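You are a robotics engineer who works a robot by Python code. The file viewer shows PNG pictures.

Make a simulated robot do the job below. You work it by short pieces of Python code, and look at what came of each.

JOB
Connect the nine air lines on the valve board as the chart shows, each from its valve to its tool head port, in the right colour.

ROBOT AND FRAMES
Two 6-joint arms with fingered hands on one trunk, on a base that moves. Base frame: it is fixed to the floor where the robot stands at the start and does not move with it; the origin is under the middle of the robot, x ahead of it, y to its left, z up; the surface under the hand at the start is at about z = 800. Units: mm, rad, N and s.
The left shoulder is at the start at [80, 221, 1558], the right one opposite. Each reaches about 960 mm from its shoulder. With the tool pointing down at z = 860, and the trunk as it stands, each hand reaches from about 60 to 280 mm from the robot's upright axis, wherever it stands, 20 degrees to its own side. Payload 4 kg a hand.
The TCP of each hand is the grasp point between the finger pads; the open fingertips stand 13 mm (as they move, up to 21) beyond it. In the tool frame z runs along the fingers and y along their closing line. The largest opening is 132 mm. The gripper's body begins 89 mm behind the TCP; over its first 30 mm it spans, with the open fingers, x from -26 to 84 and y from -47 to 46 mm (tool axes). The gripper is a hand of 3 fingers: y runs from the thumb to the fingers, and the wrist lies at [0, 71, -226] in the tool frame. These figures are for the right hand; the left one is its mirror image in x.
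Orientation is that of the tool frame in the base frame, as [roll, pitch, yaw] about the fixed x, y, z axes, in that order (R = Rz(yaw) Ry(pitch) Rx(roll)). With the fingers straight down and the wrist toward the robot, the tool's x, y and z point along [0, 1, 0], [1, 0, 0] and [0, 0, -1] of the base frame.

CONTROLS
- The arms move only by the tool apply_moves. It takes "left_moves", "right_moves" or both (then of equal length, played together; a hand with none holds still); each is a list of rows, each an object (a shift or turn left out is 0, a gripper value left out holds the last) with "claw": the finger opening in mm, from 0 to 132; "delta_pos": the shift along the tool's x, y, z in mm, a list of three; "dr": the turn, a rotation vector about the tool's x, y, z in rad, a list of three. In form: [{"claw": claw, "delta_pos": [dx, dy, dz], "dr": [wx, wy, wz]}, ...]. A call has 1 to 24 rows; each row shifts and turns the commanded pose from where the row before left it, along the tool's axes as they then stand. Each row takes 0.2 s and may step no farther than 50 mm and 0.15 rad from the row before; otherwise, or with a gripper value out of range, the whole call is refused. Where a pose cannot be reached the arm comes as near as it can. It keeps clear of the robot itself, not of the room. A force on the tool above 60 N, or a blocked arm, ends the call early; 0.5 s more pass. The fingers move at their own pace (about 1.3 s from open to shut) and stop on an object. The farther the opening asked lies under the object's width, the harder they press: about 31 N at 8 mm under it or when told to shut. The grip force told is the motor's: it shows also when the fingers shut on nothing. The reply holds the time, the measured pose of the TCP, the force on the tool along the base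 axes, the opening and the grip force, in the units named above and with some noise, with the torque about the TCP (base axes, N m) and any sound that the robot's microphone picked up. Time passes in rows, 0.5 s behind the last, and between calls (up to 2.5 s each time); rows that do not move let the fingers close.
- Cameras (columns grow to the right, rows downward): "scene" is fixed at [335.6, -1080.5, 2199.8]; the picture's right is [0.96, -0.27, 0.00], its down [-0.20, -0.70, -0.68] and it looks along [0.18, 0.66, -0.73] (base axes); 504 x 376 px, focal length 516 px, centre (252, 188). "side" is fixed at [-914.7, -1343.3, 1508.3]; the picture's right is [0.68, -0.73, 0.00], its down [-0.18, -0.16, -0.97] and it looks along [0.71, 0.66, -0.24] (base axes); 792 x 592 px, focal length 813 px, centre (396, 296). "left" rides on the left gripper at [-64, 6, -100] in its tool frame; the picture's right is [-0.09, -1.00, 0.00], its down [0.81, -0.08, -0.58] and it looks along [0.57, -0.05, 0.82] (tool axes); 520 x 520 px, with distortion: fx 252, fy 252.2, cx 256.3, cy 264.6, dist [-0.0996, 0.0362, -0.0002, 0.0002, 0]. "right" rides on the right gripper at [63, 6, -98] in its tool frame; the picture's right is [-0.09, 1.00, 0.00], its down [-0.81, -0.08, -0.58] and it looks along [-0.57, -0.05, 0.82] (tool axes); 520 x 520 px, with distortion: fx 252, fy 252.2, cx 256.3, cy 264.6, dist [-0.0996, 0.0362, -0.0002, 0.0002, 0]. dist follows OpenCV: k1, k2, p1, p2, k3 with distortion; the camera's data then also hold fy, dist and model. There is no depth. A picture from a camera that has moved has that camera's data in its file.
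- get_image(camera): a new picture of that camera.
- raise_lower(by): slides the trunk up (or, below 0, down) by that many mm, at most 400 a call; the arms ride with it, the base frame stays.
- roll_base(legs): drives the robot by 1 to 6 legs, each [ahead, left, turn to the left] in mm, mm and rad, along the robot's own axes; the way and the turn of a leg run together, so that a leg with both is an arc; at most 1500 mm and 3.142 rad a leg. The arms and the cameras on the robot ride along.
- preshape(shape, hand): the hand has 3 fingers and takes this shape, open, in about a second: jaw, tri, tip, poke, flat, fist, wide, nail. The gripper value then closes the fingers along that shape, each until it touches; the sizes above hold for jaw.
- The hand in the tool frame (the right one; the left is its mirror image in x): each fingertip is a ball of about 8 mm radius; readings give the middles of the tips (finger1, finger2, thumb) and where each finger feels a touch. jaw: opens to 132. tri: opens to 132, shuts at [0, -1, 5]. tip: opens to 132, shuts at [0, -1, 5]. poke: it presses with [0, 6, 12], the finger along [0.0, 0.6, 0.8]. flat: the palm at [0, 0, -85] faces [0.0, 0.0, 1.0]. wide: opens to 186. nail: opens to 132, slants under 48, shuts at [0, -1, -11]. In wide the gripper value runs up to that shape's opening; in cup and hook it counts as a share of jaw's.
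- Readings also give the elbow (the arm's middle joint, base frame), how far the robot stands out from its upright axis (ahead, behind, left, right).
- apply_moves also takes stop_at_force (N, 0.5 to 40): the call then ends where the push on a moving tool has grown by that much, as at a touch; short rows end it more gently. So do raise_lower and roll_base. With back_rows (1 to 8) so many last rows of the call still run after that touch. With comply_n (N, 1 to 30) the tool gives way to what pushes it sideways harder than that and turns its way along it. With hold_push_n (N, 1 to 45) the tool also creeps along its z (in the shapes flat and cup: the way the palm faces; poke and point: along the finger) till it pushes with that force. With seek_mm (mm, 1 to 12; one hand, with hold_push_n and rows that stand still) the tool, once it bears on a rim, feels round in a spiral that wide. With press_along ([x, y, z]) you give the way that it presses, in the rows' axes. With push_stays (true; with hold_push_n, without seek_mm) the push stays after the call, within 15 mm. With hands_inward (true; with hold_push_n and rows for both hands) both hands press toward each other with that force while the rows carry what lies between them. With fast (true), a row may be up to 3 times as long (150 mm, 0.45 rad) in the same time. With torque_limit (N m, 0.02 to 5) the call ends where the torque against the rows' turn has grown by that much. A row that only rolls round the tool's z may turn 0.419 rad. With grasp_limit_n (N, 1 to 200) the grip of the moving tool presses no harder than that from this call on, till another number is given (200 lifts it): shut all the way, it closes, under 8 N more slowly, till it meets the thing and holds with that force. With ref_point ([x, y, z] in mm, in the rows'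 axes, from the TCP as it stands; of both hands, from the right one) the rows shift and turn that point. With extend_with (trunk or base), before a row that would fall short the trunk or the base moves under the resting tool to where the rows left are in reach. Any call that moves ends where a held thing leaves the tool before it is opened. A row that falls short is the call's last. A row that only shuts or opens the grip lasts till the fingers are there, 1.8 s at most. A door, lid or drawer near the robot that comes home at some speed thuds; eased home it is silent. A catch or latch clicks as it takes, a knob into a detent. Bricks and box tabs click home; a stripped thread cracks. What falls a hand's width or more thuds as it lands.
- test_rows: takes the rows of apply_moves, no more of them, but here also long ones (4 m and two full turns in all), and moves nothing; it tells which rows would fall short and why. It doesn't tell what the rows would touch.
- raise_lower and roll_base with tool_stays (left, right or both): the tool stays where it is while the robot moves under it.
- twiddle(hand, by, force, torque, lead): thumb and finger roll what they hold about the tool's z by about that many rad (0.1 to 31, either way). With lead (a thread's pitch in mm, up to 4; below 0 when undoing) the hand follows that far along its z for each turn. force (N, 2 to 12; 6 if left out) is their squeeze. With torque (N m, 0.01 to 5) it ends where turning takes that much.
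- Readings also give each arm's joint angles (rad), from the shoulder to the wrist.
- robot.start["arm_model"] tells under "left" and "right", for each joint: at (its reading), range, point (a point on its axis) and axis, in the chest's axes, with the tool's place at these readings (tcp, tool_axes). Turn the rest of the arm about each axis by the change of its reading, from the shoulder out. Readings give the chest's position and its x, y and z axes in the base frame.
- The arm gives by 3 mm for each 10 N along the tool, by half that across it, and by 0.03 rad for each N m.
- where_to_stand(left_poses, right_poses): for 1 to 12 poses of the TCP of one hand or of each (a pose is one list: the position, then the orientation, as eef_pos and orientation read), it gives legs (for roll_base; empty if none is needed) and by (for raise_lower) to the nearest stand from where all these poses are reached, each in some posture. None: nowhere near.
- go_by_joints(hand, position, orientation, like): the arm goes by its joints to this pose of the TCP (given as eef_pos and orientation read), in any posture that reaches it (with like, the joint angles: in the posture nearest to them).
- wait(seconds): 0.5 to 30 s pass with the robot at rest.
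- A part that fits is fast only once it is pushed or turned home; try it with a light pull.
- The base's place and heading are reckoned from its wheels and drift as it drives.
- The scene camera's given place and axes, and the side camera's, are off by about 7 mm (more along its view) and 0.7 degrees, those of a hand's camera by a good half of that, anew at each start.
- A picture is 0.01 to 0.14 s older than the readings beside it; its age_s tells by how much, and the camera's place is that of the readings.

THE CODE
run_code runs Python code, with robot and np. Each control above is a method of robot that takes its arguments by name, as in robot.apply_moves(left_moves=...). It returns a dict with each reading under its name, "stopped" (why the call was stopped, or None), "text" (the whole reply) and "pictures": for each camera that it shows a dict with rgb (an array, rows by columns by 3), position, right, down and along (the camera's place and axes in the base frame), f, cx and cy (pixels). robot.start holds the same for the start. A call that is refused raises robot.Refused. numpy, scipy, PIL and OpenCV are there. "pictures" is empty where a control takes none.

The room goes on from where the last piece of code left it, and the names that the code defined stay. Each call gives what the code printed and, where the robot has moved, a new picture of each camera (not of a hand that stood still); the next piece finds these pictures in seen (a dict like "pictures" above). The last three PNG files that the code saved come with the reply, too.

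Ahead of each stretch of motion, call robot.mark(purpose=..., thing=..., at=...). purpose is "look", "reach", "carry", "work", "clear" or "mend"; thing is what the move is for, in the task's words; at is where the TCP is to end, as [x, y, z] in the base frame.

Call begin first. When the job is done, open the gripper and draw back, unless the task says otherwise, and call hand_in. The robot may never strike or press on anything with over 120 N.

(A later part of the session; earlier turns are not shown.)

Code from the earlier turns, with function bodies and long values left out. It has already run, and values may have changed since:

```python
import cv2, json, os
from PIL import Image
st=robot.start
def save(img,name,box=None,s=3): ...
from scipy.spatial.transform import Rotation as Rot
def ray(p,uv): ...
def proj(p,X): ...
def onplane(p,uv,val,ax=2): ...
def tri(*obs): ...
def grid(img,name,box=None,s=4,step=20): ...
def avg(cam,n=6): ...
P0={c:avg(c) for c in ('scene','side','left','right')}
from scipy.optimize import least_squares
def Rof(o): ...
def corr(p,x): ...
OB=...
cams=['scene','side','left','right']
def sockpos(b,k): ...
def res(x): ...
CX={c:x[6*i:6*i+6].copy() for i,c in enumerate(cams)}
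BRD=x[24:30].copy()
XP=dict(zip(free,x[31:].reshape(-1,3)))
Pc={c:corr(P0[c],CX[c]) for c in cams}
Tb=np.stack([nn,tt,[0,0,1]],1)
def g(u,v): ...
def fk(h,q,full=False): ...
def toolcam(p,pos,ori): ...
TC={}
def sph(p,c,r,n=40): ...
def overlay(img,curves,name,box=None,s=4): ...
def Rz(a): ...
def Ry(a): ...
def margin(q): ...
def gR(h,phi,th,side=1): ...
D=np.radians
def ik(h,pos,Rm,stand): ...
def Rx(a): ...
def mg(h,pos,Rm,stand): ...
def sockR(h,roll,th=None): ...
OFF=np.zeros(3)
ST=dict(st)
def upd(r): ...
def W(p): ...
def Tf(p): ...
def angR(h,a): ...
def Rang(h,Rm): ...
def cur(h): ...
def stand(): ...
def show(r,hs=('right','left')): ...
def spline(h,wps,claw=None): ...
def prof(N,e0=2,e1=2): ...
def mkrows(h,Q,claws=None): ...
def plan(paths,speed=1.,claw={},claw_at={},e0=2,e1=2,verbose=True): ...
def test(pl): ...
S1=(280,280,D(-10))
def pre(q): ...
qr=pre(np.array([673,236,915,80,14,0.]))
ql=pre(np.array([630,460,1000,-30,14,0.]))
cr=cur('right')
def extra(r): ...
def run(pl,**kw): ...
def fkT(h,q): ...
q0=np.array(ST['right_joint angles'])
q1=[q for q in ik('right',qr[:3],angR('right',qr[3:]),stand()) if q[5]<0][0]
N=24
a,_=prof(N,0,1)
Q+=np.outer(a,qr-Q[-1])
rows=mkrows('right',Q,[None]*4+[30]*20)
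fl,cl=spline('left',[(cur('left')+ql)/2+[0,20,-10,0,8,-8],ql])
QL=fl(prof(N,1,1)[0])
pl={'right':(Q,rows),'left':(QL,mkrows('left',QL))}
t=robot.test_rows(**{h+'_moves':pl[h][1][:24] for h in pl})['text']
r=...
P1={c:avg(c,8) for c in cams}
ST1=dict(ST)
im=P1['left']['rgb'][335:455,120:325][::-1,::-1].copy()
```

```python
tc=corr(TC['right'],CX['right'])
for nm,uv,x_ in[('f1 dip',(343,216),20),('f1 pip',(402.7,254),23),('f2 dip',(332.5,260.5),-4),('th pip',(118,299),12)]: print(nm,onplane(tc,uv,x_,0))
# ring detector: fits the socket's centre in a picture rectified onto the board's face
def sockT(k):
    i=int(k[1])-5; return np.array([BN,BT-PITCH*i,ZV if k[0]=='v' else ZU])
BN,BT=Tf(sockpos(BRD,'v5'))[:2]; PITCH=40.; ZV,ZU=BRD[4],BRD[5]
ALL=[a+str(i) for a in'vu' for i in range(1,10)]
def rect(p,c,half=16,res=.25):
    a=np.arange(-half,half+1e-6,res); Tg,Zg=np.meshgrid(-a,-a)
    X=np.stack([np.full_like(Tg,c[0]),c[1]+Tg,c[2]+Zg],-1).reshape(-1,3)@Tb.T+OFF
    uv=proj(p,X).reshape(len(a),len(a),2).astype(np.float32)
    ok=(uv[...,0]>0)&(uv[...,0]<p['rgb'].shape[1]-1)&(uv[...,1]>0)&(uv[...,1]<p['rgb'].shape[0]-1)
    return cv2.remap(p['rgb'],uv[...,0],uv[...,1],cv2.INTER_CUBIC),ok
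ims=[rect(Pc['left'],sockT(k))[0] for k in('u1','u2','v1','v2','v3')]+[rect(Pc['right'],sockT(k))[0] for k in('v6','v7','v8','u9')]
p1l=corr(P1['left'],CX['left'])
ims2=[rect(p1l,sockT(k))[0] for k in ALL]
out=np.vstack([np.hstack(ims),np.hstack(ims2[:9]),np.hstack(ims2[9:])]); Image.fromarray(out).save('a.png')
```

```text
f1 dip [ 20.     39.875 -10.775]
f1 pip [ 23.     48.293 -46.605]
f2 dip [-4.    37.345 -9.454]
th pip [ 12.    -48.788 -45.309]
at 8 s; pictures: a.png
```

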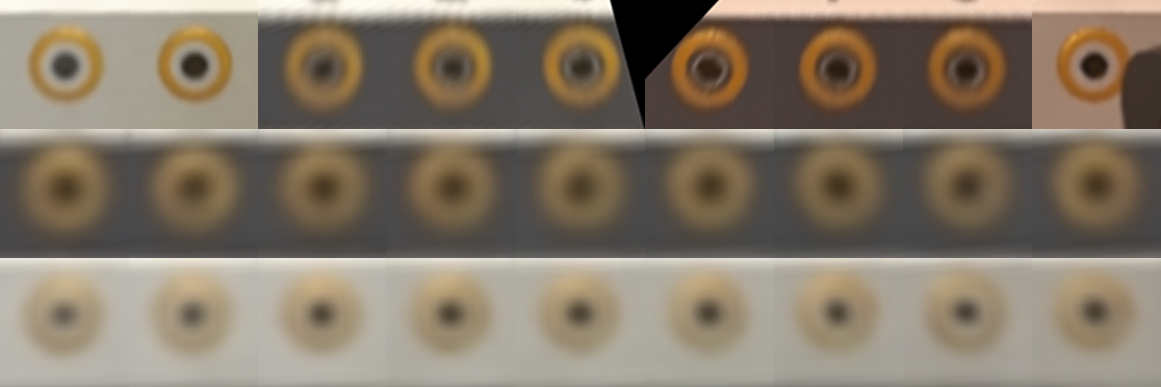

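```python
def leg_to(Sx):
    s=stand(); dl=Rz(s[2]).T@np.array([Sx[0]-s[0],Sx[1]-s[1],0]); th=Sx[2]-s[2]
    v=Rz(-th/2)@dl/(np.sinc(th/2/np.pi)); return [float(v[0]),float(v[1]),float(th)]
lg=leg_to(S1); print(lg)
robot.mark(purpose='reach',thing='blue air line plug',at=W([673,236,915]).tolist())
r=upd(robot.roll_base(legs=[lg])); extra(r); show(r); print(stand(),np.degrees(stand()[2]))
```

```text
[307.047472210211, 259.97475472133664, -0.5081069904322976]
t 11.7 stopped: None
  right [666.5 232.3 918.   79.4  13.9   0.1] F [ 0.44   0.258 -0.6  ] w 30.4 gf 0.0 [[12.0, 22.1, 5.0], [-12.4, 21.8, 5.5], [-0.3, -23.7, 3.9]] q [-0.672, -0.183, 0.0, 1.73, -0.337, -0.881, -2.257]
  left [628.7 455.5 998.  -30.3  14.   -0.3] F [ 0.258 -0.44   0.5  ] w 132.1 gf 0.2 [[-12.6, 73.8, 5.3], [12.2, 74.4, 5.1], [-0.3, -74.5, 4.4]] q [-0.18, -0.607, 0.0, 2.257, -0.665, -1.335, -1.593]
(np.float64(271.99012236464694), np.float64(278.5381192013357), np.float64(-0.18442593476713542), np.float64(1557.8)) -10.566827694911895
at 12 s; pictures: scene, right, left, side
```

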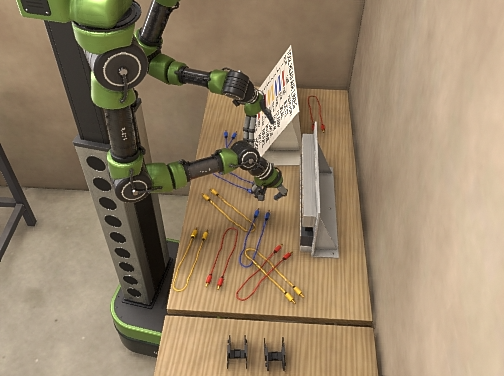

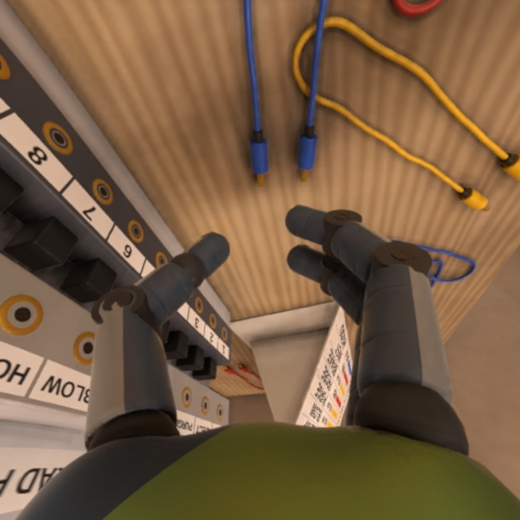

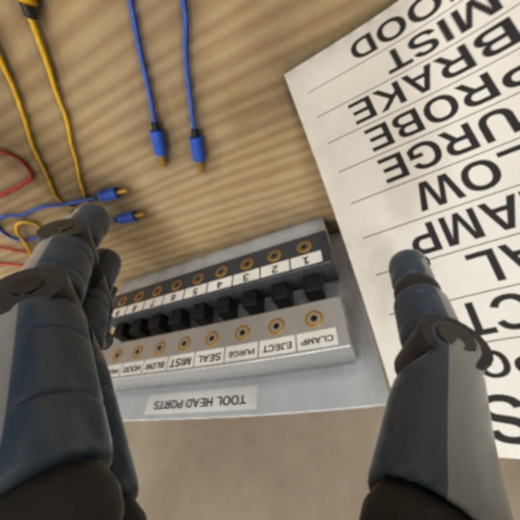

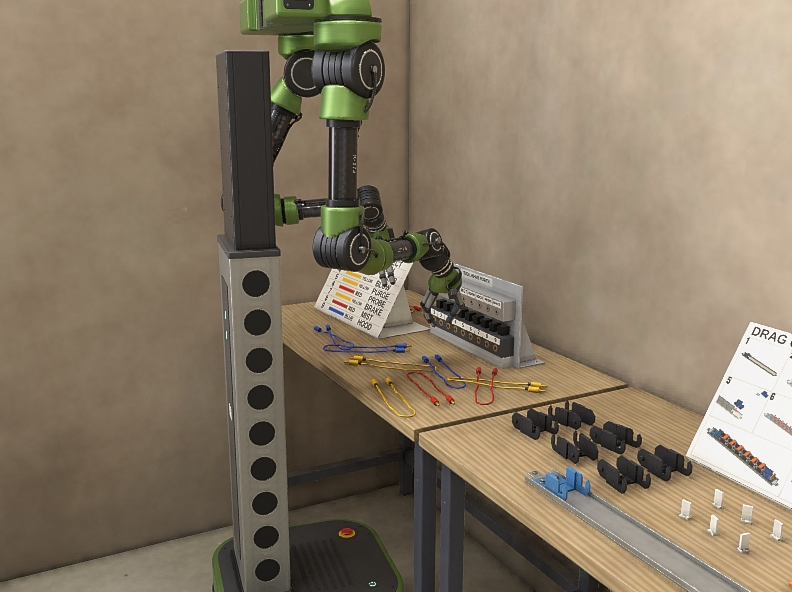

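```python
P2={c:avg(c,8) for c in ('left','right')}; ST2=dict(ST)
for h in('left','right'):
    ps=[robot.get_image(camera=h)['pictures'][h] for _ in range(5)]
    print(h,np.std([p['position'] for p in ps],0),np.std([p['along'] for p in ps],0))
    for Pp,Ss in((P0,st),(P1,ST1),(P2,ST2)):
        t=toolcam(Pp[h],np.array(Ss[h+'_eef_pos']),Ss[h+'_orientation']); print('  ',t['position'],t['along'],t['right'])
from scipy.signal import fftconvolve
def findring(p,k,search=10,res=.25,c=None):
    c=sockT(k) if c is None else c
    half=12+search
    im,ok=rect(p,c,half,res); f=im.astype(float)
    org=(f[...,0]-f[...,2])/(f.sum(-1)+30)
    a=np.arange(-11,11+1e-6,res); rr=np.hypot(*np.meshgrid(a,a))
    T=np.clip((1.55-abs(rr-7.75))/1.0+.5,0,1); M=(rr<11)*1.; T=(T-T[M>0].mean())*M
    num=fftconvolve(org,T,'valid'); s1=fftconvolve(org,M,'valid'); s2=fftconvolve(org**2,M,'valid')
    ncc=num/np.sqrt(np.maximum(s2-s1**2/M.sum(),1e-9)*(T**2).sum())
    ncc[fftconvolve(ok*1.,M,'valid')<M.sum()-.5]=-1
    i,j=np.unravel_index(ncc.argmax(),ncc.shape); di=dj=0
    if 0<i<ncc.shape[0]-1 and 0<j<ncc.shape[1]-1:
        di=.5*(ncc[i-1,j]-ncc[i+1,j])/(ncc[i-1,j]-2*ncc[i,j]+ncc[i+1,j]-1e-12); dj=.5*(ncc[i,j-1]-ncc[i,j+1])/(ncc[i,j-1]-2*ncc[i,j]+ncc[i,j+1]-1e-12)
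    m=(ncc.shape[0]-1)/2; d=np.array([0,-(j+dj-m)*res,-(i+di-m)*res])
    return d,ncc.max(),proj(p,W(c+d))
for nm,Pp in(('P0',P0),('P1',P1),('P2',P2)):
    for h in('left','right'):
        p=corr(Pp[h],CX[h]); o=[]
        for k in ALL:
            if (W(sockT(k))-p['position'])@p['along']<30: continue
            d,s,uv=findring(p,k,12)
            if s>.6: o.append(f'{k}:({d[1]:.1f},{d[2]:.1f}) {s:.2f}')
        print(nm,h,' '.join(o))
```

```text
left [0. 0. 0.] [0. 0. 0.]
   [-65.633   6.439 -98.106] [ 0.572 -0.055  0.818] [-0.095 -0.995 -0.001]
   [ -63.844    4.937 -100.872] [ 0.572 -0.051  0.818] [-0.093 -0.996  0.003]
   [-63.125   5.911 -99.25 ] [ 0.575 -0.052  0.816] [-0.091 -0.996  0.   ]
right [0. 0. 0.] [0. 0. 0.]
   [ 64.501   4.758 -98.477] [-0.573 -0.052  0.818] [-0.092  0.996 -0.001]
   [ 64.243   6.924 -97.733] [-0.573 -0.055  0.817] [-0.094  0.996  0.   ]
   [ 65.677   5.297 -96.737] [-0.572 -0.052  0.818] [-0.089  0.996  0.001]
P0 left v1:(-0.4,-0.5) 0.75 v2:(-0.4,-0.4) 0.75 v3:(0.1,-0.4) 0.78 u1:(-0.4,-0.2) 0.93 u2:(-0.4,-0.1) 0.93
P0 right v6:(-0.6,-2.4) 0.65 v7:(0.1,-1.1) 0.79 v8:(0.2,-1.2) 0.76 u9:(0.6,-0.2) 0.91
P1 left 
P1 right 
P2 left v1:(-7.5,-4.7) 0.75 v2:(-8.4,-4.6) 0.72 v3:(-9.4,-4.7) 0.69 v4:(-10.2,-4.5) 0.60 u1:(-7.0,-1.8) 0.94 u2:(-8.1,-1.7) 0.92 u3:(-9.1,-1.5) 0.90 u4:(-10.1,-1.5) 0.89 u5:(-11.0,-1.4) 0.83 u6:(-12.1,-1.2) 0.80 u7:(-13.0,-1.0) 0.72
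P2 right v6:(1.5,-13.0) 0.66 v7:(-1.2,-13.0) 0.66 v8:(-4.5,-13.0) 0.65 u3:(12.1,-6.2) 0.72 u6:(2.1,-5.8) 0.62
at 12 s; pictures: none, as the robot has not moved
```

```python
def setframe(b):
    # b = x,y of socket 5, yaw in the robot's present base frame; the table frame stays tied to the board
    global Tb,OFF
    Tb=Rz(b[2]); OFF=np.array([b[0],b[1],0])-Tb@np.array([BN,BT,0])
def boardfit(obs,b0):
    def f(b):
        Tm=Rz(b[2]); of=np.array([b[0],b[1],0])-Tm@np.array([BN,BT,0])
        return np.concatenate([proj(p,Tm@sockT(k)+of)-uv for p,k,uv in obs])
    s=least_squares(f,b0,loss='soft_l1',f_scale=.4,x_scale=[1,1,.01]); return s.x,np.abs(s.fun).mean()
def detect(p,search=4,thr=.66,ks=ALL):
    o={}
    for k in ks:
        if (W(sockT(k))-p['position'])@p['along']<30: continue
        d,s,uv=findring(p,k,search)
        if s>thr and np.abs(d).max()<search+.6: o[k]=(uv,s,d)
    return o
B0=BRD[:3].copy()
p2={h:corr(P2[h],CX[h]) for h in P2}
ob=[(p2['left'],k,v[0]) for k,v in detect(p2['left'],14).items()]
B2,e=boardfit(ob,B0); print(B2-B0,e); setframe(B2)
for h in p2: print(h,{k:(v[2][1:].round(1).tolist(),round(v[1],2)) for k,v in detect(p2[h],5,.6).items()})
cv=[(proj(p2['right'],np.array([W(sockT(k)+[0,9.3*np.cos(a),9.3*np.sin(a)]) for a in np.linspace(0,6.29,30)])),(0,255,0)) for k in ALL if k not in('u9','u8')]
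cv+=[(proj(p2['right'],W(XP[k]@Rz(B0[2]))),(0,255,0)) for k in('B1a','B1b','Y3a','Y3b')]
overlay(P2['right']['rgb'],cv,'a.png',(0,30,520,450),2.5);
```

```text
[-6.459 -5.09  -0.006] 0.40860381310223204
left {'v1': ([0.2, -1.1], np.float64(0.75)), 'v2': ([0.1, -0.9], np.float64(0.71)), 'v3': ([-0.2, -0.6], np.float64(0.68)), 'v4': ([-0.0, -0.1], np.float64(0.6)), 'u1': ([0.6, 0.2], np.float64(0.94)), 'u2': ([0.3, 0.4], np.float64(0.92)), 'u3': ([0.1, 0.6], np.float64(0.9)), 'u4': ([-0.0, 0.9], np.float64(0.89)), 'u5': ([-0.1, 1.1], np.float64(0.83)), 'u6': ([-0.1, 1.3], np.float64(0.79)), 'u7': ([-0.1, 1.6], np.float64(0.71)), 'u8': ([0.1, 1.7], np.float64(0.61))}
right {'u6': ([5.6, -3.8], np.float64(0.67))}
at 12 s; pictures: a.png
```

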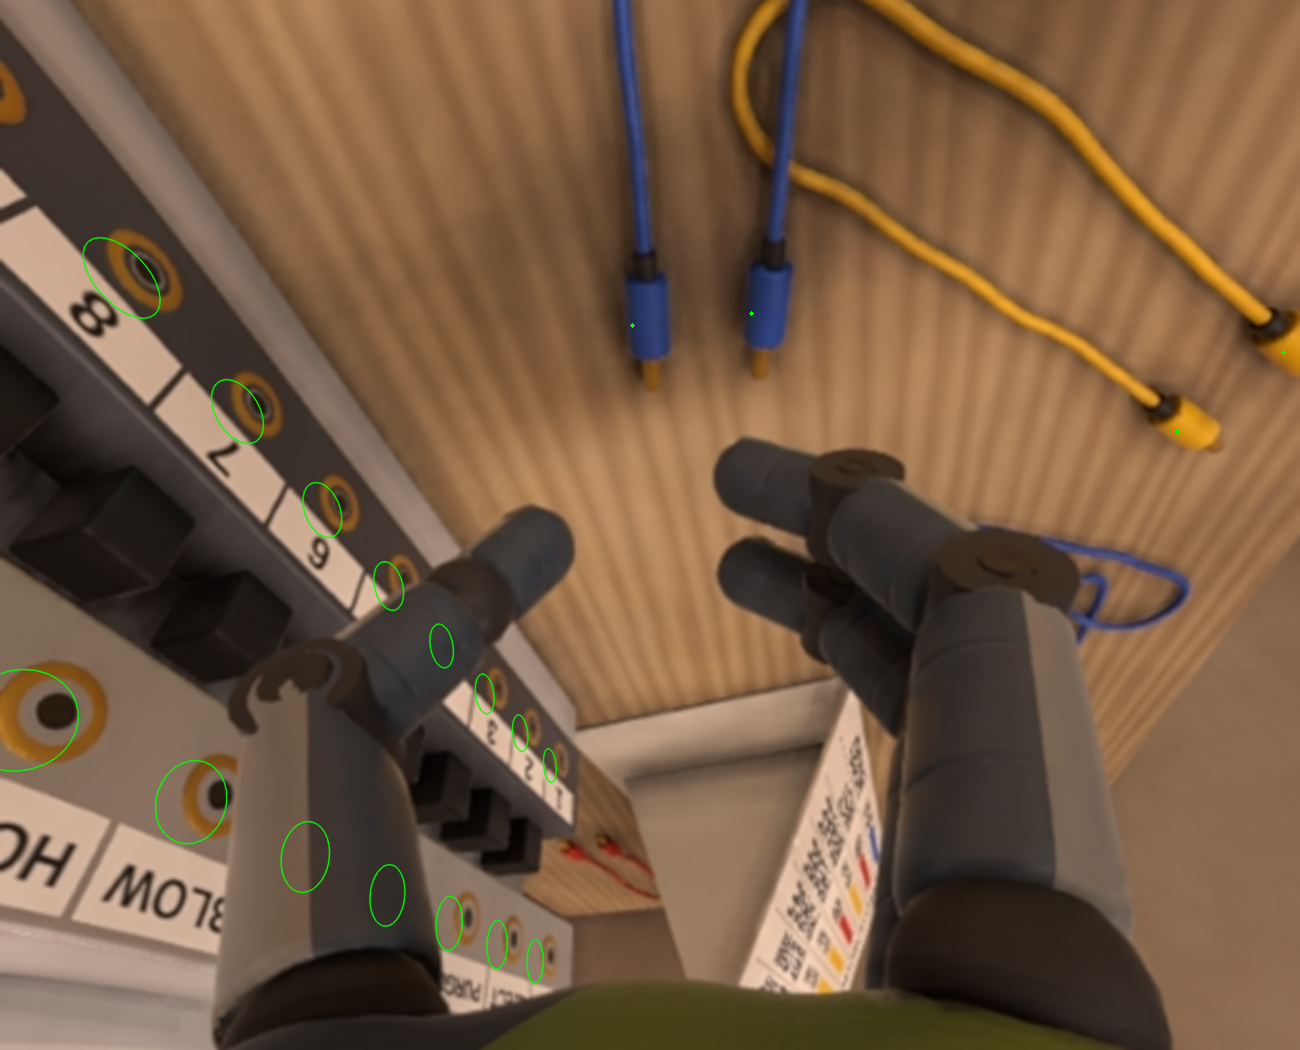

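```python
from scipy.spatial import ConvexHull
from scipy.ndimage import map_coordinates, gaussian_filter
DIM=dict(rb=7.0,hl=14.0,rp=2.6,lp=14.0,rr=3.4,lr=7.5)
def basis(d):
    d=d/np.linalg.norm(d); a=np.cross([0,0,1.],d); a/=np.linalg.norm(a); return np.stack([d,a,np.cross(d,a)],1)
def circ(prof_,n=48):
    ph=np.linspace(0,2*np.pi,n,endpoint=False)
    return np.concatenate([np.stack([np.full(n,a),r*np.cos(ph),r*np.sin(ph)],1) for a,r in prof_])
def parts(dm=None):
    m=dm or DIM; rb,hl=m['rb'],m['hl']
    return {'body':circ([(-hl,rb-1.2),(-hl+1.2,rb),(hl-1.2,rb),(hl,rb-1.2)]),'pin':circ([(hl,m['rp']),(hl+m['lp']-1.5,m['rp']),(hl+m['lp'],m['rp']-1.1)],24),'rel':circ([(-hl,m['rr']),(-hl-m['lr'],m['rr'])],24)}
def hull(p,c,B,Xl,step=1.2):
    uv=proj(p,c+Xl@B.T); hv=ConvexHull(uv).vertices; pts=[];nr=[]
    seg=[(a,b,np.linalg.norm(uv[b]-uv[a])) for a,b in zip(hv,np.roll(hv,-1))]; acc=0
    for a,b,l in seg:
        e=(uv[b]-uv[a])/max(l,1e-9)
        while acc<l: pts.append(Xl[a]+(Xl[b]-Xl[a])*acc/l); nr.append([e[1],-e[0]]); acc+=step
        acc-=l
    return np.array(pts),np.array(nr),uv[hv]
def inpoly(poly,uv,mar=0): 
    pl_=poly.astype(np.float32); return np.array([cv2.pointPolygonTest(pl_,(float(u),float(v)),True)>-mar for u,v in uv])
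def samp(img,uv): return np.stack([map_coordinates(img[...,i],[uv[...,1],uv[...,0]],order=1,mode='nearest') for i in range(3)],-1)
def chroma(f): return f/(f.sum(-1,keepdims=True)+25)
def edges(p,c,B,rng,use=('body',),mask=None,dm=None):
    img=p['rgb'].astype(float); H={k:hull(p,c,B,v) for k,v in parts(dm).items()}; out=[]
    for k in use:
        Xl,nr,poly=H[k]; uv=proj(p,c+Xl@B.T); keep=np.ones(len(uv),bool)
        for o in H:
            if o!=k and not(o=='rel' and k=='pin'): keep&=~inpoly(H[o][2],uv,1.5)
        keep&=(uv>3).all(1)&(uv<516).all(1)
        if mask is not None: keep&=~mask(uv)
        if keep.sum()<3: continue
        cen=poly.mean(0); ins=(cen+(uv-cen)*.6)[keep]
        fg=np.median(samp(img,ins),0); fgc=chroma(fg)
        s=np.arange(-rng-2,rng+2.01,.25)
        for X,n_,q in zip(Xl[keep],nr[keep],uv[keep]):
            pr=samp(img,q+np.outer(s,n_)); dd=np.linalg.norm(chroma(pr)-fgc,axis=1)
            gr=np.gradient(gaussian_filter(dd,2.5)); gr[:8]=0;gr[-8:]=0; i=gr.argmax()
            if gr[i]<0.0025: continue
            a,b=pr[max(i-7,0)],pr[min(i+7,len(s)-1)]
            if np.linalg.norm(chroma(a)-fgc)>.6*np.linalg.norm(chroma(b)-fgc): continue
            e=b-a; al=((pr-a)@e)/(e@e); j=np.arange(max(i-7,0),min(i+7,len(s)-1)+1)
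            se=s[j[-1]]-(np.clip(al[j],0,1).sum()-.5)*.25
            out.append((X,n_,q+se*n_,k))
    return out
def dirv(ph,pi): return np.array([np.cos(ph)*np.cos(pi),np.sin(ph)*np.cos(pi),np.sin(pi)])
def fitplug(ps,c0,ph0,sz=.3,spi=.01,use=('body',),rngs=(5,3,2,1.5),pi0=0,sxy=30,masks=None,sph_=.5):
    # c0, ph0 in the base frame; ps is one picture or several
    ps=ps if isinstance(ps,list) else [ps]; x=np.r_[c0,ph0,pi0]; xp=x.copy()
    for rg in rngs:
        E=[edges(p,x[:3],basis(dirv(*x[3:])),rg,use,masks[i] if masks else None) for i,p in enumerate(ps)]
        E=[(p,np.array([e[0] for e in Ee]),np.array([e[1] for e in Ee]),np.array([e[2] for e in Ee])) for p,Ee in zip(ps,E) if Ee]
        def f(x):
            B=basis(dirv(*x[3:]))
            return np.concatenate([((proj(p,x[:3]+X@B.T)-q)*n_).sum(1) for p,X,n_,q in E]+[(x-xp)/np.array([sxy,sxy,sz,sph_,spi])])
        s=least_squares(f,x,loss='soft_l1',f_scale=.5,x_scale=[1,1,1,.05,.05]); x=s.x
    return x,np.median(abs(s.fun[:-5])),E
def plugcurves(p,x,col=(0,255,0)):
    B=basis(dirv(*x[3:])); o=[]
    for k,v in parts().items():
        po=hull(p,x[:3],B,v)[2]; o.append((np.vstack([po,po[:1]]),col))
    return o
def crop(p,x,E=None,half=30,s=5,extra_=[]):
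    u,v=proj(p,x[:3]).round().astype(int); u=np.clip(u,half,520-half);v=np.clip(v,half,520-half)
    cv=plugcurves(p,x)+extra_
    return overlay(p['rgb'],cv,None,(u-half,v-half,u+half,v+half),s)
# all plugs seen by the hand cameras so far
PH0={'Y1a':79,'Y1b':78,'R1a':-100,'R1b':-100,'B1a':78,'B1b':80,'R2a':54,'R2b':50,'Y2a':-45,'Y2b':-45,'Y3a':135,'Y3b':135,'B2a':-35,'B2b':-38,'B3a':55,'B3b':90}
views={('P0','right'):{k:OB[k]['right'] for k in('Y1a','Y1b','R1a','R1b','B1a','B1b','R2a','R2b','Y2a','Y2b')},('P0','left'):{k:OB[k]['left'] for k in('B2a','B2b','B3a','B3b')},
('P1','right'):{'Y1b':(119,105),'Y1a':(172,127),'B2b':(26,266),'B2a':(17,280)},('P1','left'):{'Y3a':(239,267.5),'Y3b':(254,279.5),'B2b':(256,318),'B2a':(270,324.5),'Y1a':(132,252),'Y1b':(135,268)},
('P2','right'):{'B1b':(259,156),'B1a':(307,151.7),'Y3b':(476.5,199.3)},('P2','left'):{'B2a':(197.5,148),'B2b':(159,141.5),'B1a':(107,194),'B1b':(124,217)}}
PP={'P0':P0,'P1':P1,'P2':P2}; PO=[]; ims=[]
for (e,h),o in views.items():
    p=corr(PP[e][h],CX[h])
    for k,uv in o.items():
        x,er,E=fitplug(p,onplane(p,uv,809.5),D(PH0[k])+B0[2])
        PO.append((e,h,k,proj(p,x[:3]))); ims.append(crop(p,x,half=26,s=3)); print(e,h,k,(x[:3]@Rz(B0[2])).round(1),round(np.degrees(x[3]-B0[2]),1),round(er,2),len(E[0][1]))
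ims+=[ims[0]*0]*(-len(ims)%8)
Image.fromarray(np.vstack([np.hstack(ims[i:i+8]) for i in range(0,len(ims),8)])).save('a.png')
```

```text
P0 right Y1a [429.7 146.1 809.5] 77.7 0.22 31
P0 right Y1b [467.1 139.  809.5] 77.8 0.33 35
P0 right R1a [500.6 -28.7 809.5] -102.5 0.45 31
P0 right R1b [537.4 -36.6 809.5] -102.2 0.42 33
P0 right B1a [634.6 247.9 809.4] 77.2 0.43 77
P0 right B1b [672.3 239.8 809.4] 78.0 0.42 73
P0 right R2a [710.9 101.3 809.5] 54.9 0.26 45
P0 right R2b [742.8  75.1 809.5] 50.7 0.28 42
P0 right Y2a [752.6 -75.4 809.5] -54.8 0.44 25
P0 right Y2b [777.2 -51.9 809.5] -51.7 0.23 27
P0 left B2a [635.7 384.3 809.4] -24.9 0.45 56
P0 left B2b [612.  350.5 809.4] -28.4 0.44 66
P0 left B3a [521.  648.5 809.5] 77.2 0.4 28
P0 left B3b [488.8 652.1 809.5] 98.8 0.55 29
P1 right Y1b [465.1 138.  807. ] 78.3 0.26 83
P1 right Y1a [427.2 144.9 809.4] 78.8 0.16 76
P1 right B2b [609.3 348.3 809.5] -28.7 0.16 51
P1 right B2a [634.6 381.9 809.5] -21.7 0.4 47
P1 left Y3a [453.8 311.2 809.5] 138.8 0.12 29
P1 left Y3b [479.7 338.8 809.5] 138.5 0.2 26
P1 left B2b [614.  351.  809.5] -26.5 0.25 17
P1 left B2a [635.5 386.2 809.5] -24.5 0.12 16
P1 left Y1a [431.9 145.2 809.5] 78.3 0.11 33
P1 left Y1b [469.2 137.4 809.5] 78.5 0.14 30
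P2 right B1b [661.9 232.8 809.4] 78.0 0.48 65
P2 right B1a [624.1 239.3 809.3] 77.1 0.51 66
P2 right Y3b [473.3 327.3 809.4] 137.3 0.66 40
P2 left B2a [631.5 378.1 809.4] -25.6 0.41 51
P2 left B2b [606.8 344.5 809.4] -28.3 0.43 54
P2 left B1a [629.2 238.2 809.5] 78.2 0.17 39
P2 left B1b [667.1 230.7 809.5] 78.6 0.24 36
at 12 s; pictures: a.png
```

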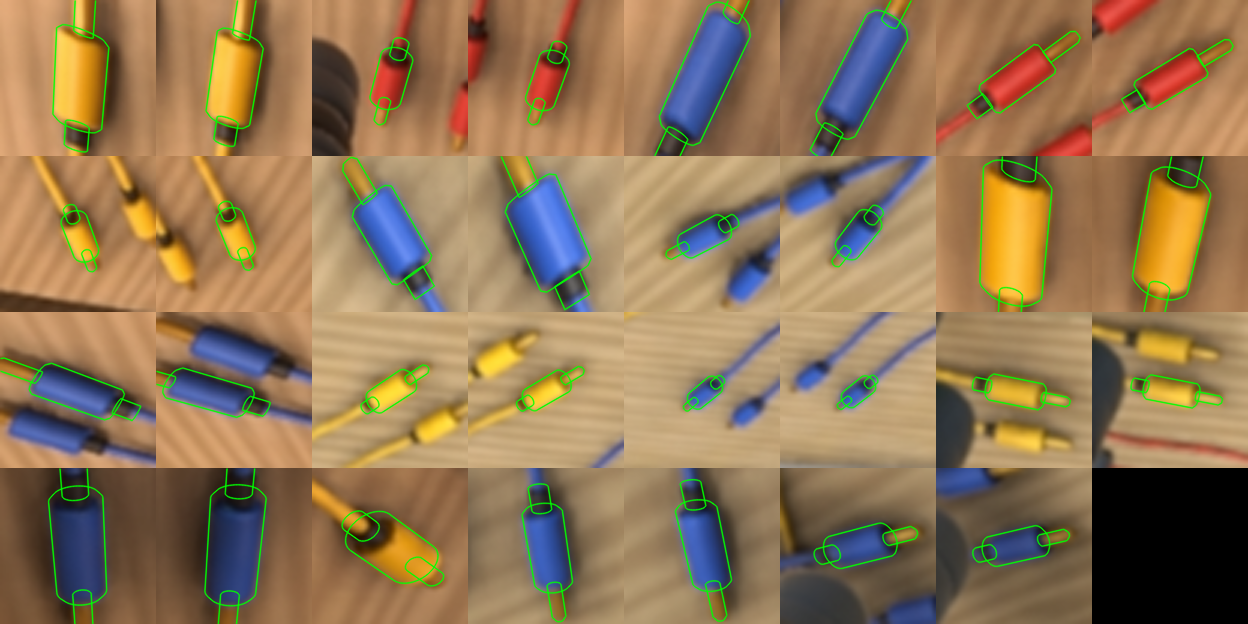

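```python
Bcur=B2.copy()
RO=[]
for e,bb in(('P0',B0),('P1',B0),('P2',B2)):
    for h in('left','right'):
        p=corr(PP[e][h],CX[h]); b=bb
        if (e,h)==('P2','right'):
            b,_=boardfit([(p,'v8',(57.7,137.7)),(p,'v7',(102.1,191.7)),(p,'u7',(20.5,314.5)),(p,'u3',(186.5,397)),(p,'u2',(204.5,405.7))],B2); print(b-B0,_)
        setframe(b)
        dd=detect(p,4,.55 if e!='P1' else .4)
        print(e,h,{k:round(v[1],2) for k,v in dd.items()})
        for k,v in dd.items():
            if (e,h,k) in[('P2','right','v5'),('P2','right','u6'),('P2','right','v4'),('P0','right','v9'),('P0','right','v6')]: continue
            RO.append((e,h,k,v[0]))
setframe(B2)
FO=[('right',[0,-75.1,4],(40+297/3.5,170+305/3.5)),('right',[11.8,74.2,4.8],(40+1266/3.5,170+147/3.5)),('right',[-11.7,73.8,4.4],(40+1234/3.5,170+286/3.5)),
('right',[-.3,-23.7,3.9],(80+400/3,180+207/3)),('right',[12,22.1,5],(80+660/3,180+121/3)),('right',[-12.4,21.8,5.5],(80+662/3,180+237/3)),
('left',[-.3,-74.5,4.4],(40+1284/3.5,170+336/3.5)),('left',[-12.6,73.8,5.3],(40+186/3.5,170+175/3.5)),('left',[12.2,74.4,5.1],(40+230/3.5,170+329/3.5))]
NOM={'right':dict(TC['right'],position=np.array([63,6,-98.]),along=np.array([-.5727,-.053,.8180]),right=np.array([-.092,.9958,0])),
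     'left':dict(TC['left'],position=np.array([-64,6,-100.]),along=np.array([.5727,-.053,.8180]),right=np.array([-.093,-.9957,0]))}
for h in NOM:
    a=NOM[h]['along']/np.linalg.norm(NOM[h]['along']); r_=NOM[h]['right']-a*(a@NOM[h]['right']); r_/=np.linalg.norm(r_); NOM[h].update(along=a,right=r_,down=np.cross(a,r_))
pk=sorted(set(k for _,_,k,_ in PO)); imgs=[(e,h) for e in PP for h in('left','right')]
Xp0={k:XP[k]@Rz(B0[2]) for k in pk}
def unpack(x):
    hx={'left':x[0:6],'right':x[6:12]}; bs={'P0':x[12:15],'P1':x[12:15],'P2':x[15:18]}; zv,zu,pit,zp=x[18:22]
    dp=dict(zip(imgs,x[22:22+6*len(imgs)].reshape(-1,6))); Xp=dict(zip(pk,x[22+6*len(imgs):].reshape(-1,2))); return hx,bs,zv,zu,pit,zp,dp,Xp
def res2(x,sp,det=False):
    hx,bs,zv,zu,pit,zp,dp,Xp=unpack(x); cs={(e,h):corr(corr(PP[e][h],dp[e,h]),hx[h]) for e,h in imgs}; r=[];lab=[]
    def w(e,p): b=bs[e]; return Rz(b[2])@(np.array(p)-[BN,BT,0])+[b[0],b[1],0]
    for e,h,k,uv in RO: r.append((proj(cs[e,h],w(e,[BN,BT-pit*(int(k[1])-5),zv if k[0]=='v' else zu]))-uv)/.3); lab.append((e,h,k))
    for e,h,k,uv in PO: r.append((proj(cs[e,h],w(e,[*Xp[k],zp]))-uv)/.4); lab.append((e,h,k))
    for h,c,uv in FO: r.append((proj(corr(NOM[h],hx[h]),c)-np.array(uv)+.35)/2); lab.append((h,c))
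    if det: return list(zip(lab,r))
    for h in hx: r.append(hx[h]/[3,3,6,.006,.006,.006])
    for k in dp: r.append(dp[k]/(np.array([1,1,1,.002,.002,.002])*sp))
    r.append([(pit-40)/.2])
    return np.concatenate(r)
x0=np.r_[CX['left'],CX['right'],B0,B2,ZV,ZU,40,809,np.zeros(6*len(imgs)),np.concatenate([Xp0[k][:2] for k in pk])]
for sp in(.05,1):
    s=least_squares(res2,x0,args=(sp,),loss='soft_l1',x_scale='jac'); hx,bs,zv,zu,pit,zp,dp,Xp=unpack(s.x)
    print('sp',sp,'cost',s.cost,len(s.fun)); 
    for h in hx: print(h,hx[h][:3],np.degrees(hx[h][3:]))
    print(bs['P0'],bs['P2']-bs['P0'],zv,zu,pit,zp)
    print([(l,v.round(1).tolist()) for l,v in res2(s.x,sp,True) if abs(v).max()>2])
    if sp==1: print({k:(v[:3].round(1).tolist(),np.degrees(v[3:]).round(2).tolist()) for k,v in dp.items()})
```

```text
P0 left {'v1': np.float64(0.75), 'v2': np.float64(0.75), 'v3': np.float64(0.78), 'u1': np.float64(0.93), 'u2': np.float64(0.93)}
P0 right {'v6': np.float64(0.65), 'v7': np.float64(0.79), 'v8': np.float64(0.76), 'u9': np.float64(0.91)}
P1 left {'u1': np.float64(0.55), 'u2': np.float64(0.51), 'u7': np.float64(0.48), 'u8': np.float64(0.59), 'u9': np.float64(0.46)}
P1 right {}
P2 left {'v1': np.float64(0.75), 'v2': np.float64(0.71), 'v3': np.float64(0.68), 'v4': np.float64(0.6), 'u1': np.float64(0.94), 'u2': np.float64(0.92), 'u3': np.float64(0.9), 'u4': np.float64(0.89), 'u5': np.float64(0.83), 'u6': np.float64(0.79), 'u7': np.float64(0.71), 'u8': np.float64(0.61)}
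[-13.185  -2.788  -0.004] 0.5029781969603008
P2 right {'v6': np.float64(0.8), 'v7': np.float64(0.84), 'v8': np.float64(0.88), 'u2': np.float64(0.7), 'u3': np.float64(0.82), 'u6': np.float64(0.68)}
sp 0.05 cost 40.27317595716514 189
left [-0.791 -3.01   4.572] [ 0.231 -0.039  0.478]
right [ -0.271   2.425 -11.44 ] [-0.606 -0.5    0.626]
[835.551  17.994  -0.34 ] [-9.44  -1.487 -0.002] 849.4802265909627 950.0738944666214 40.01815168466464 807.1585063346486
[(('P0', 'right', 'B1a'), [-0.0, 3.4]), (('P1', 'left', 'Y3b'), [-1.7, 3.0]), (('P1', 'left', 'B2a'), [-2.1, 2.5])]
sp 1 cost 21.534756330676487 189
left [-0.239 -2.206  5.142] [ 0.309 -0.058  0.408]
right [ -0.85    2.811 -12.465] [-0.332 -0.14   0.44 ]
[835.489  19.291  -0.339] [-9.231 -3.046  0.002] 849.4756863714096 949.8174983626208 40.053502942676936 806.8981055125564
[(('P2', 'right', 'B1b'), [0.1, -2.1])]
{('P0', 'left'): ([-0.2, 0.9, 0.2], [-0.01, -0.05, 0.07]), ('P0', 'right'): ([-0.2, -0.3, 2.5], [-0.01, -0.02, 0.03]), ('P1', 'left'): ([-0.0, 0.3, 0.2], [-0.01, 0.03, -0.01]), ('P1', 'right'): ([0.1, 0.1, -0.5], [-0.03, 0.0, -0.11]), ('P2', 'left'): ([-0.6, -0.5, -0.5], [0.03, -0.01, -0.02]), ('P2', 'right'): ([-0.9, 0.5, 0.1], [0.01, -0.02, 0.12])}
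at 12 s; pictures: none, as the robot has not moved
```

```python
s=least_squares(res2,x0,args=(.05,),loss='soft_l1',x_scale='jac'); hx,bs,zv,zu,pit,zp,dp,Xp=unpack(s.x)
CX['left'],CX['right']=hx['left'].copy(),hx['right'].copy(); B0=bs['P0'].copy(); B2=bs['P2'].copy(); ZV,ZU=850.,950.; ZP=807.
setframe(B2)
def camB(p): 
    B=np.stack([p['right'],p['down'],p['along']],1); U,_,Vt=np.linalg.svd(B); return U@Vt
def toolpose(h,p):
    Rm=camB(p)@camB(NOM[h]).T; return np.array(p['position'])-Rm@NOM[h]['position'],Rm
def look(h,n=4):
    p=avg(h,n); pos,Rm=toolpose(h,p)
    ST[h+'_eef_pos']=pos.tolist(); ST[h+'_orientation']=Rot.from_matrix(Rm).as_euler('xyz').tolist()
    q=corr(p,CX[h]); q['raw']=p; return q
print(cur('right'),cur('left')); pr=look('right'); pl_=look('left'); print(cur('right'),cur('left'))
# dimensions
for e,h,k in[('P1','right','Y1a'),('P1','right','Y1b'),('P2','right','B1a'),('P2','right','B1b'),('P0','right','B1b'),('P0','left','B2b'),('P0','right','R2a')]:
    p=corr(PP[e][h],CX[h]); uv=[o[3] for o in PO if o[:3]==(e,h,k)][0]
    x,er,E=fitplug(p,onplane(p,uv,ZP),D(PH0[k])+B0[2],sz=.05); _,X,n_,q=E[0]
    def f(y):
        Xs=X*[y[3]/14,y[4]/7,y[4]/7]; return ((proj(p,np.r_[y[:2],ZP]+Xs@basis(dirv(y[2],0)).T)-q)*n_).sum(1)
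    y=least_squares(f,[x[0],x[1],x[3],14,7],loss='soft_l1',f_scale=.3).x; print(e,h,k,y[3:].round(2),round(er,2))
p=corr(P1['right'],CX['right']); x,er,E=fitplug(p,onplane(p,(119,105),ZP),D(78)+B0[2],sz=.05)
im=crop(p,x,half=45,s=8); p=pr; x,er,E=fitplug(p,onplane(p,(259,156),ZP),D(78)+B2[2],sz=.05); print(Tf(x[:3]),np.degrees(x[3]-B2[2]))
Image.fromarray(np.hstack([im,crop(p,x,half=45,s=8)])).save('a.png')
```

```text
[674.436 238.081 918.     79.981  13.923   0.089] [634.601 460.926 998.    -29.745  14.038  -0.255]
[674.651 235.682 916.091  80.139  13.889  -0.028] [635.719 460.32  997.736 -29.837  14.201  -0.2  ]
P1 right Y1a [12.92  6.87] 0.24
P1 right Y1b [12.97  6.79] 0.36
P2 right B1a [12.94  6.63] 0.47
P2 right B1b [13.06  6.68] 0.43
P0 right B1b [13.1   6.66] 0.39
P0 left B2b [12.99  6.75] 0.38
P0 right R2a [12.63  6.71] 0.24
[672.431 241.004 806.997] 78.26559427660274
at 12 s; pictures: a.png
```

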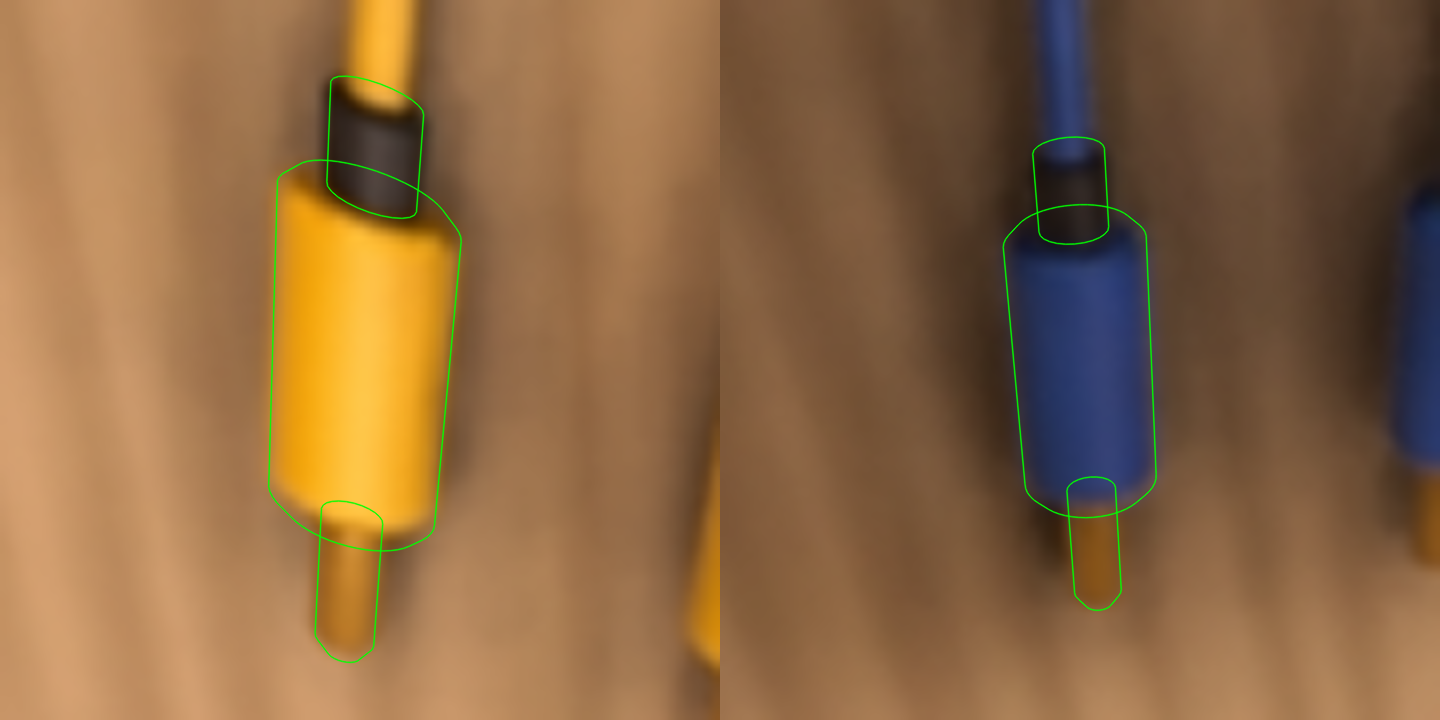

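```python
DIM.update(rb=6.8,hl=13.0,lp=15.0,lr=8.0,rr=3.5)
def locate(p,uv=None,c=None,ph=0,rngs=(5,3,2,1.5)):
    c0=onplane(p,uv,ZP) if uv is not None else W([c[0],c[1],ZP])
    x,er,E=fitplug(p,c0,D(ph)+np.arctan2(Tb[1,0],Tb[0,0]),sz=.05,rngs=rngs)
    return np.r_[Tf(x[:3]),np.degrees(x[3]-np.arctan2(Tb[1,0],Tb[0,0]))],x,er,len(E[0][1])
BACK=7.7; TH=6.
def graspq(g,z,th=None,lat=0,back=None):
    d=np.array([np.cos(D(g[3])),np.sin(D(g[3]))]); l=np.array([-d[1],d[0]])
    return np.r_[g[:2]-(BACK if back is None else back)*d+lat*l,z,g[3],TH if th is None else th,0]
g_,x,er,ne=locate(pr,uv=(259,156),ph=78); print(g_,er,ne)
q=graspq(g_,818,lat=-.5)
robot.mark(purpose='reach',thing='blue air line plug',at=W(q[:3]).tolist())
pl=plan({'right':[q+[0,0,35,0,0,0],q]},speed=.5,claw={'right':22},e0=1,e1=3)
r=run(pl); show(r,['right']); pr=look('right'); print(cur('right'),q)
g2,x,er,ne=locate(pr,c=g_,ph=g_[3],rngs=(4,2,1.5)); print(g2,er,ne)
Image.fromarray(crop(pr,x,half=90,s=5,extra_=[(sph(corr(NOM['right'],CX['right']),c,7.5),(255,0,255)) for c in ST['right_fingertips']])).save('a.png')
```

```text
[672.393 240.827 806.999  78.227] 0.18587014980731076 62
right rows 7 margins [0.77, 0.83, 0.89, 0.93, 0.97, 0.99, 0.99]
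  > right joints allow a turn about the tool's z of: [5.585, -0.524]
t 13.7 stopped: None
  right [671.8 236.5 818.3  78.4   6.    0. ] F [ 0.006 -0.316 -0.4  ] w 23.5 gf 0.1 [[11.7, 18.8, 4.3], [-12.1, 19.2, 5.2], [0.6, -19.7, 3.9]] q [-0.754, -0.07, 0.0, 1.337, -0.607, -0.773, -1.983]
[670.273 235.293 817.964  78.252   5.876  -0.004] [671.312 233.187 818.     78.227   6.      0.   ]
[672.071 242.338 807.004  77.413] 0.5565456146885639 84
at 14 s; pictures: scene, right, side, a.png
```

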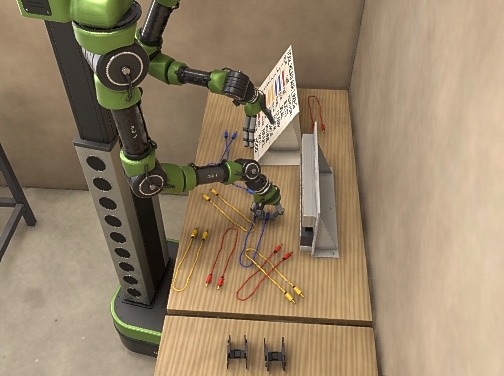

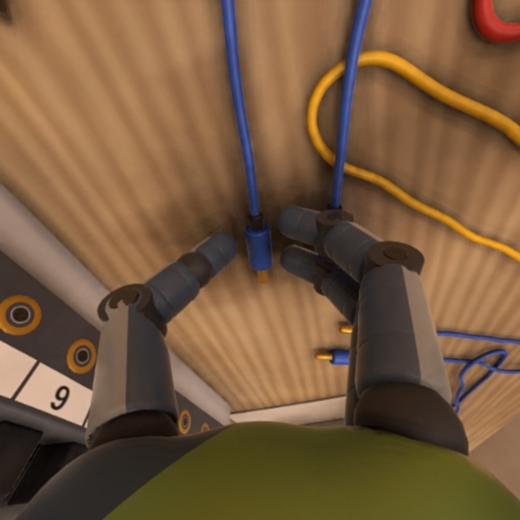

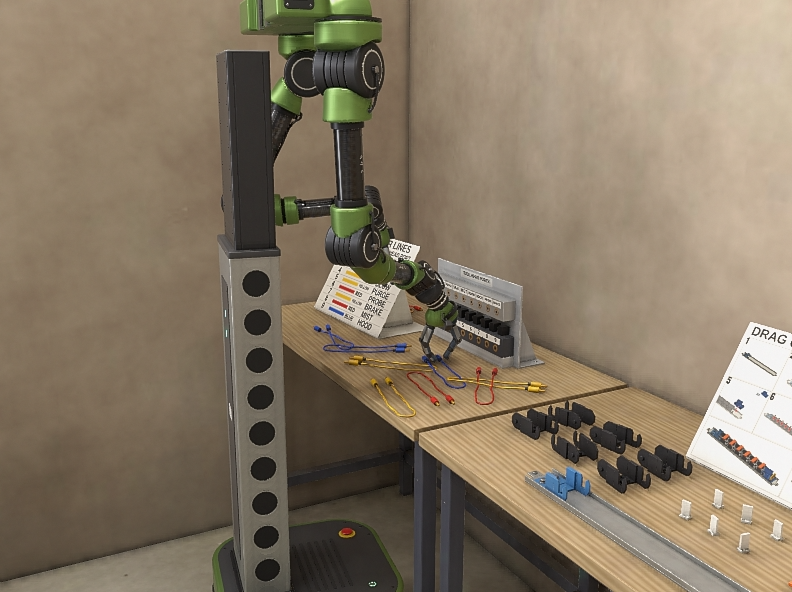

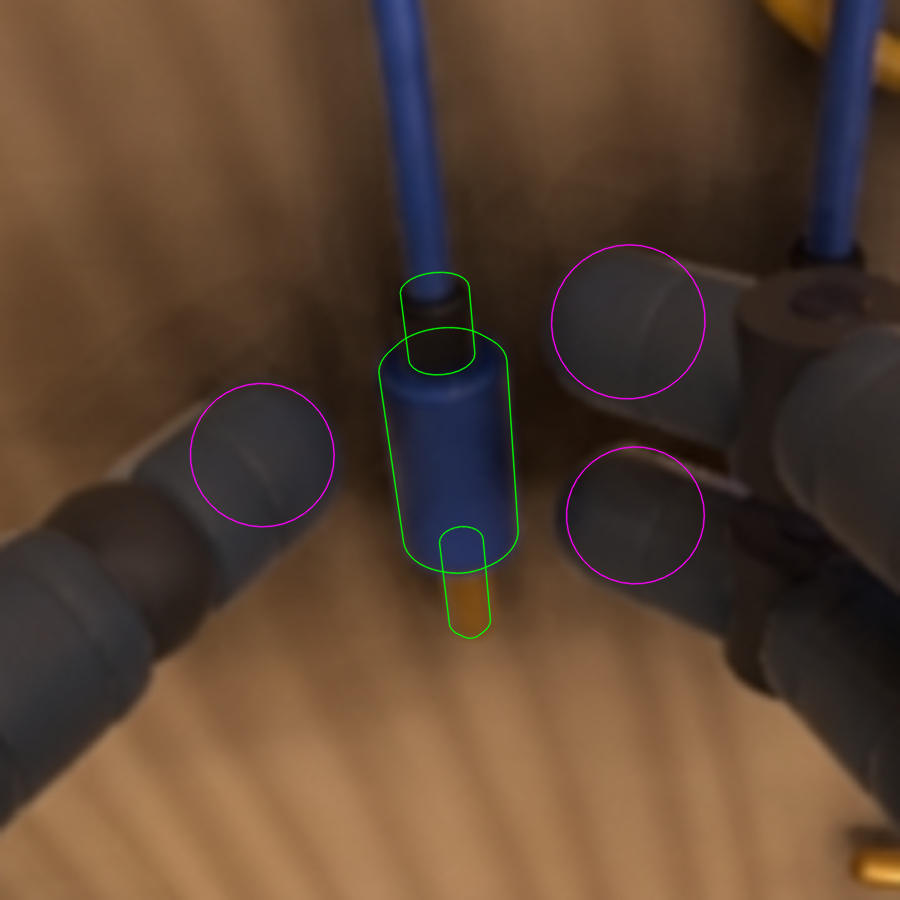

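```python
def tdelta(h,dT): return (Rof(ST[h+'_orientation']).T@(Tb@np.asarray(dT,float))).round(3).tolist()
dv=np.array([np.cos(D(78.2)),np.sin(D(78.2)),0])
rows=[{'delta_pos':tdelta('right',-1.0*dv+[0,0,-2])},{},{},{},{'claw':0},{}]
r=upd(robot.apply_moves(right_moves=rows,hold_push_n=3)); extra(r); show(r,['right']); pr=look('right'); print(cur('right'))
g2,x,er,ne=locate(pr,c=g_,ph=g_[3],rngs=(4,2,1.5)); print(g2,er,ne)
def tips(h): return [(sph(corr(NOM[h],CX[h]),c,8),(255,0,255)) for c in ST[h+'_fingertips']]
Image.fromarray(np.hstack([crop(pr,x,half=50,s=6,extra_=tips('right')),overlay(pr['rgb'],[],None,(209,190,309,290),6)])).save('a.png')
```

```text
> left_mean force: [0.11, 0.02, 0.13]
  > right_mean force: [-1.02, 0.6, 3.59]
  > right_touch: [[11.8, 6.0, 6.6], [-11.0, 7.7, 7.0], [-0.1, -3.7, 5.3]]
  > right joints allow a turn about the tool's z of: [5.585, -0.524]
t 16.1 stopped: None
  right [671.2 235.  815.3  78.4   6.    0. ] F [-1.694  0.883  3.7  ] w 8.3 gf 17.0 [[11.7, 10.9, 4.7], [-12.7, 12.8, 4.6], [0.7, -9.3, 2.4]] q [-0.75, -0.068, 0.0, 1.328, -0.611, -0.768, -1.981]
   left_mean force [0.11, 0.02, 0.13]
   right_mean force [-1.02, 0.6, 3.59]
   right_touch [[11.8, 6.0, 6.6], [-11.0, 7.7, 7.0], [-0.1, -3.7, 5.3]]
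[670.207 234.22  815.98   78.222   5.898   0.122]
[671.565 242.459 807.     72.575] 1.007844641733007 43
at 16 s; pictures: scene, right, side, a.png
```

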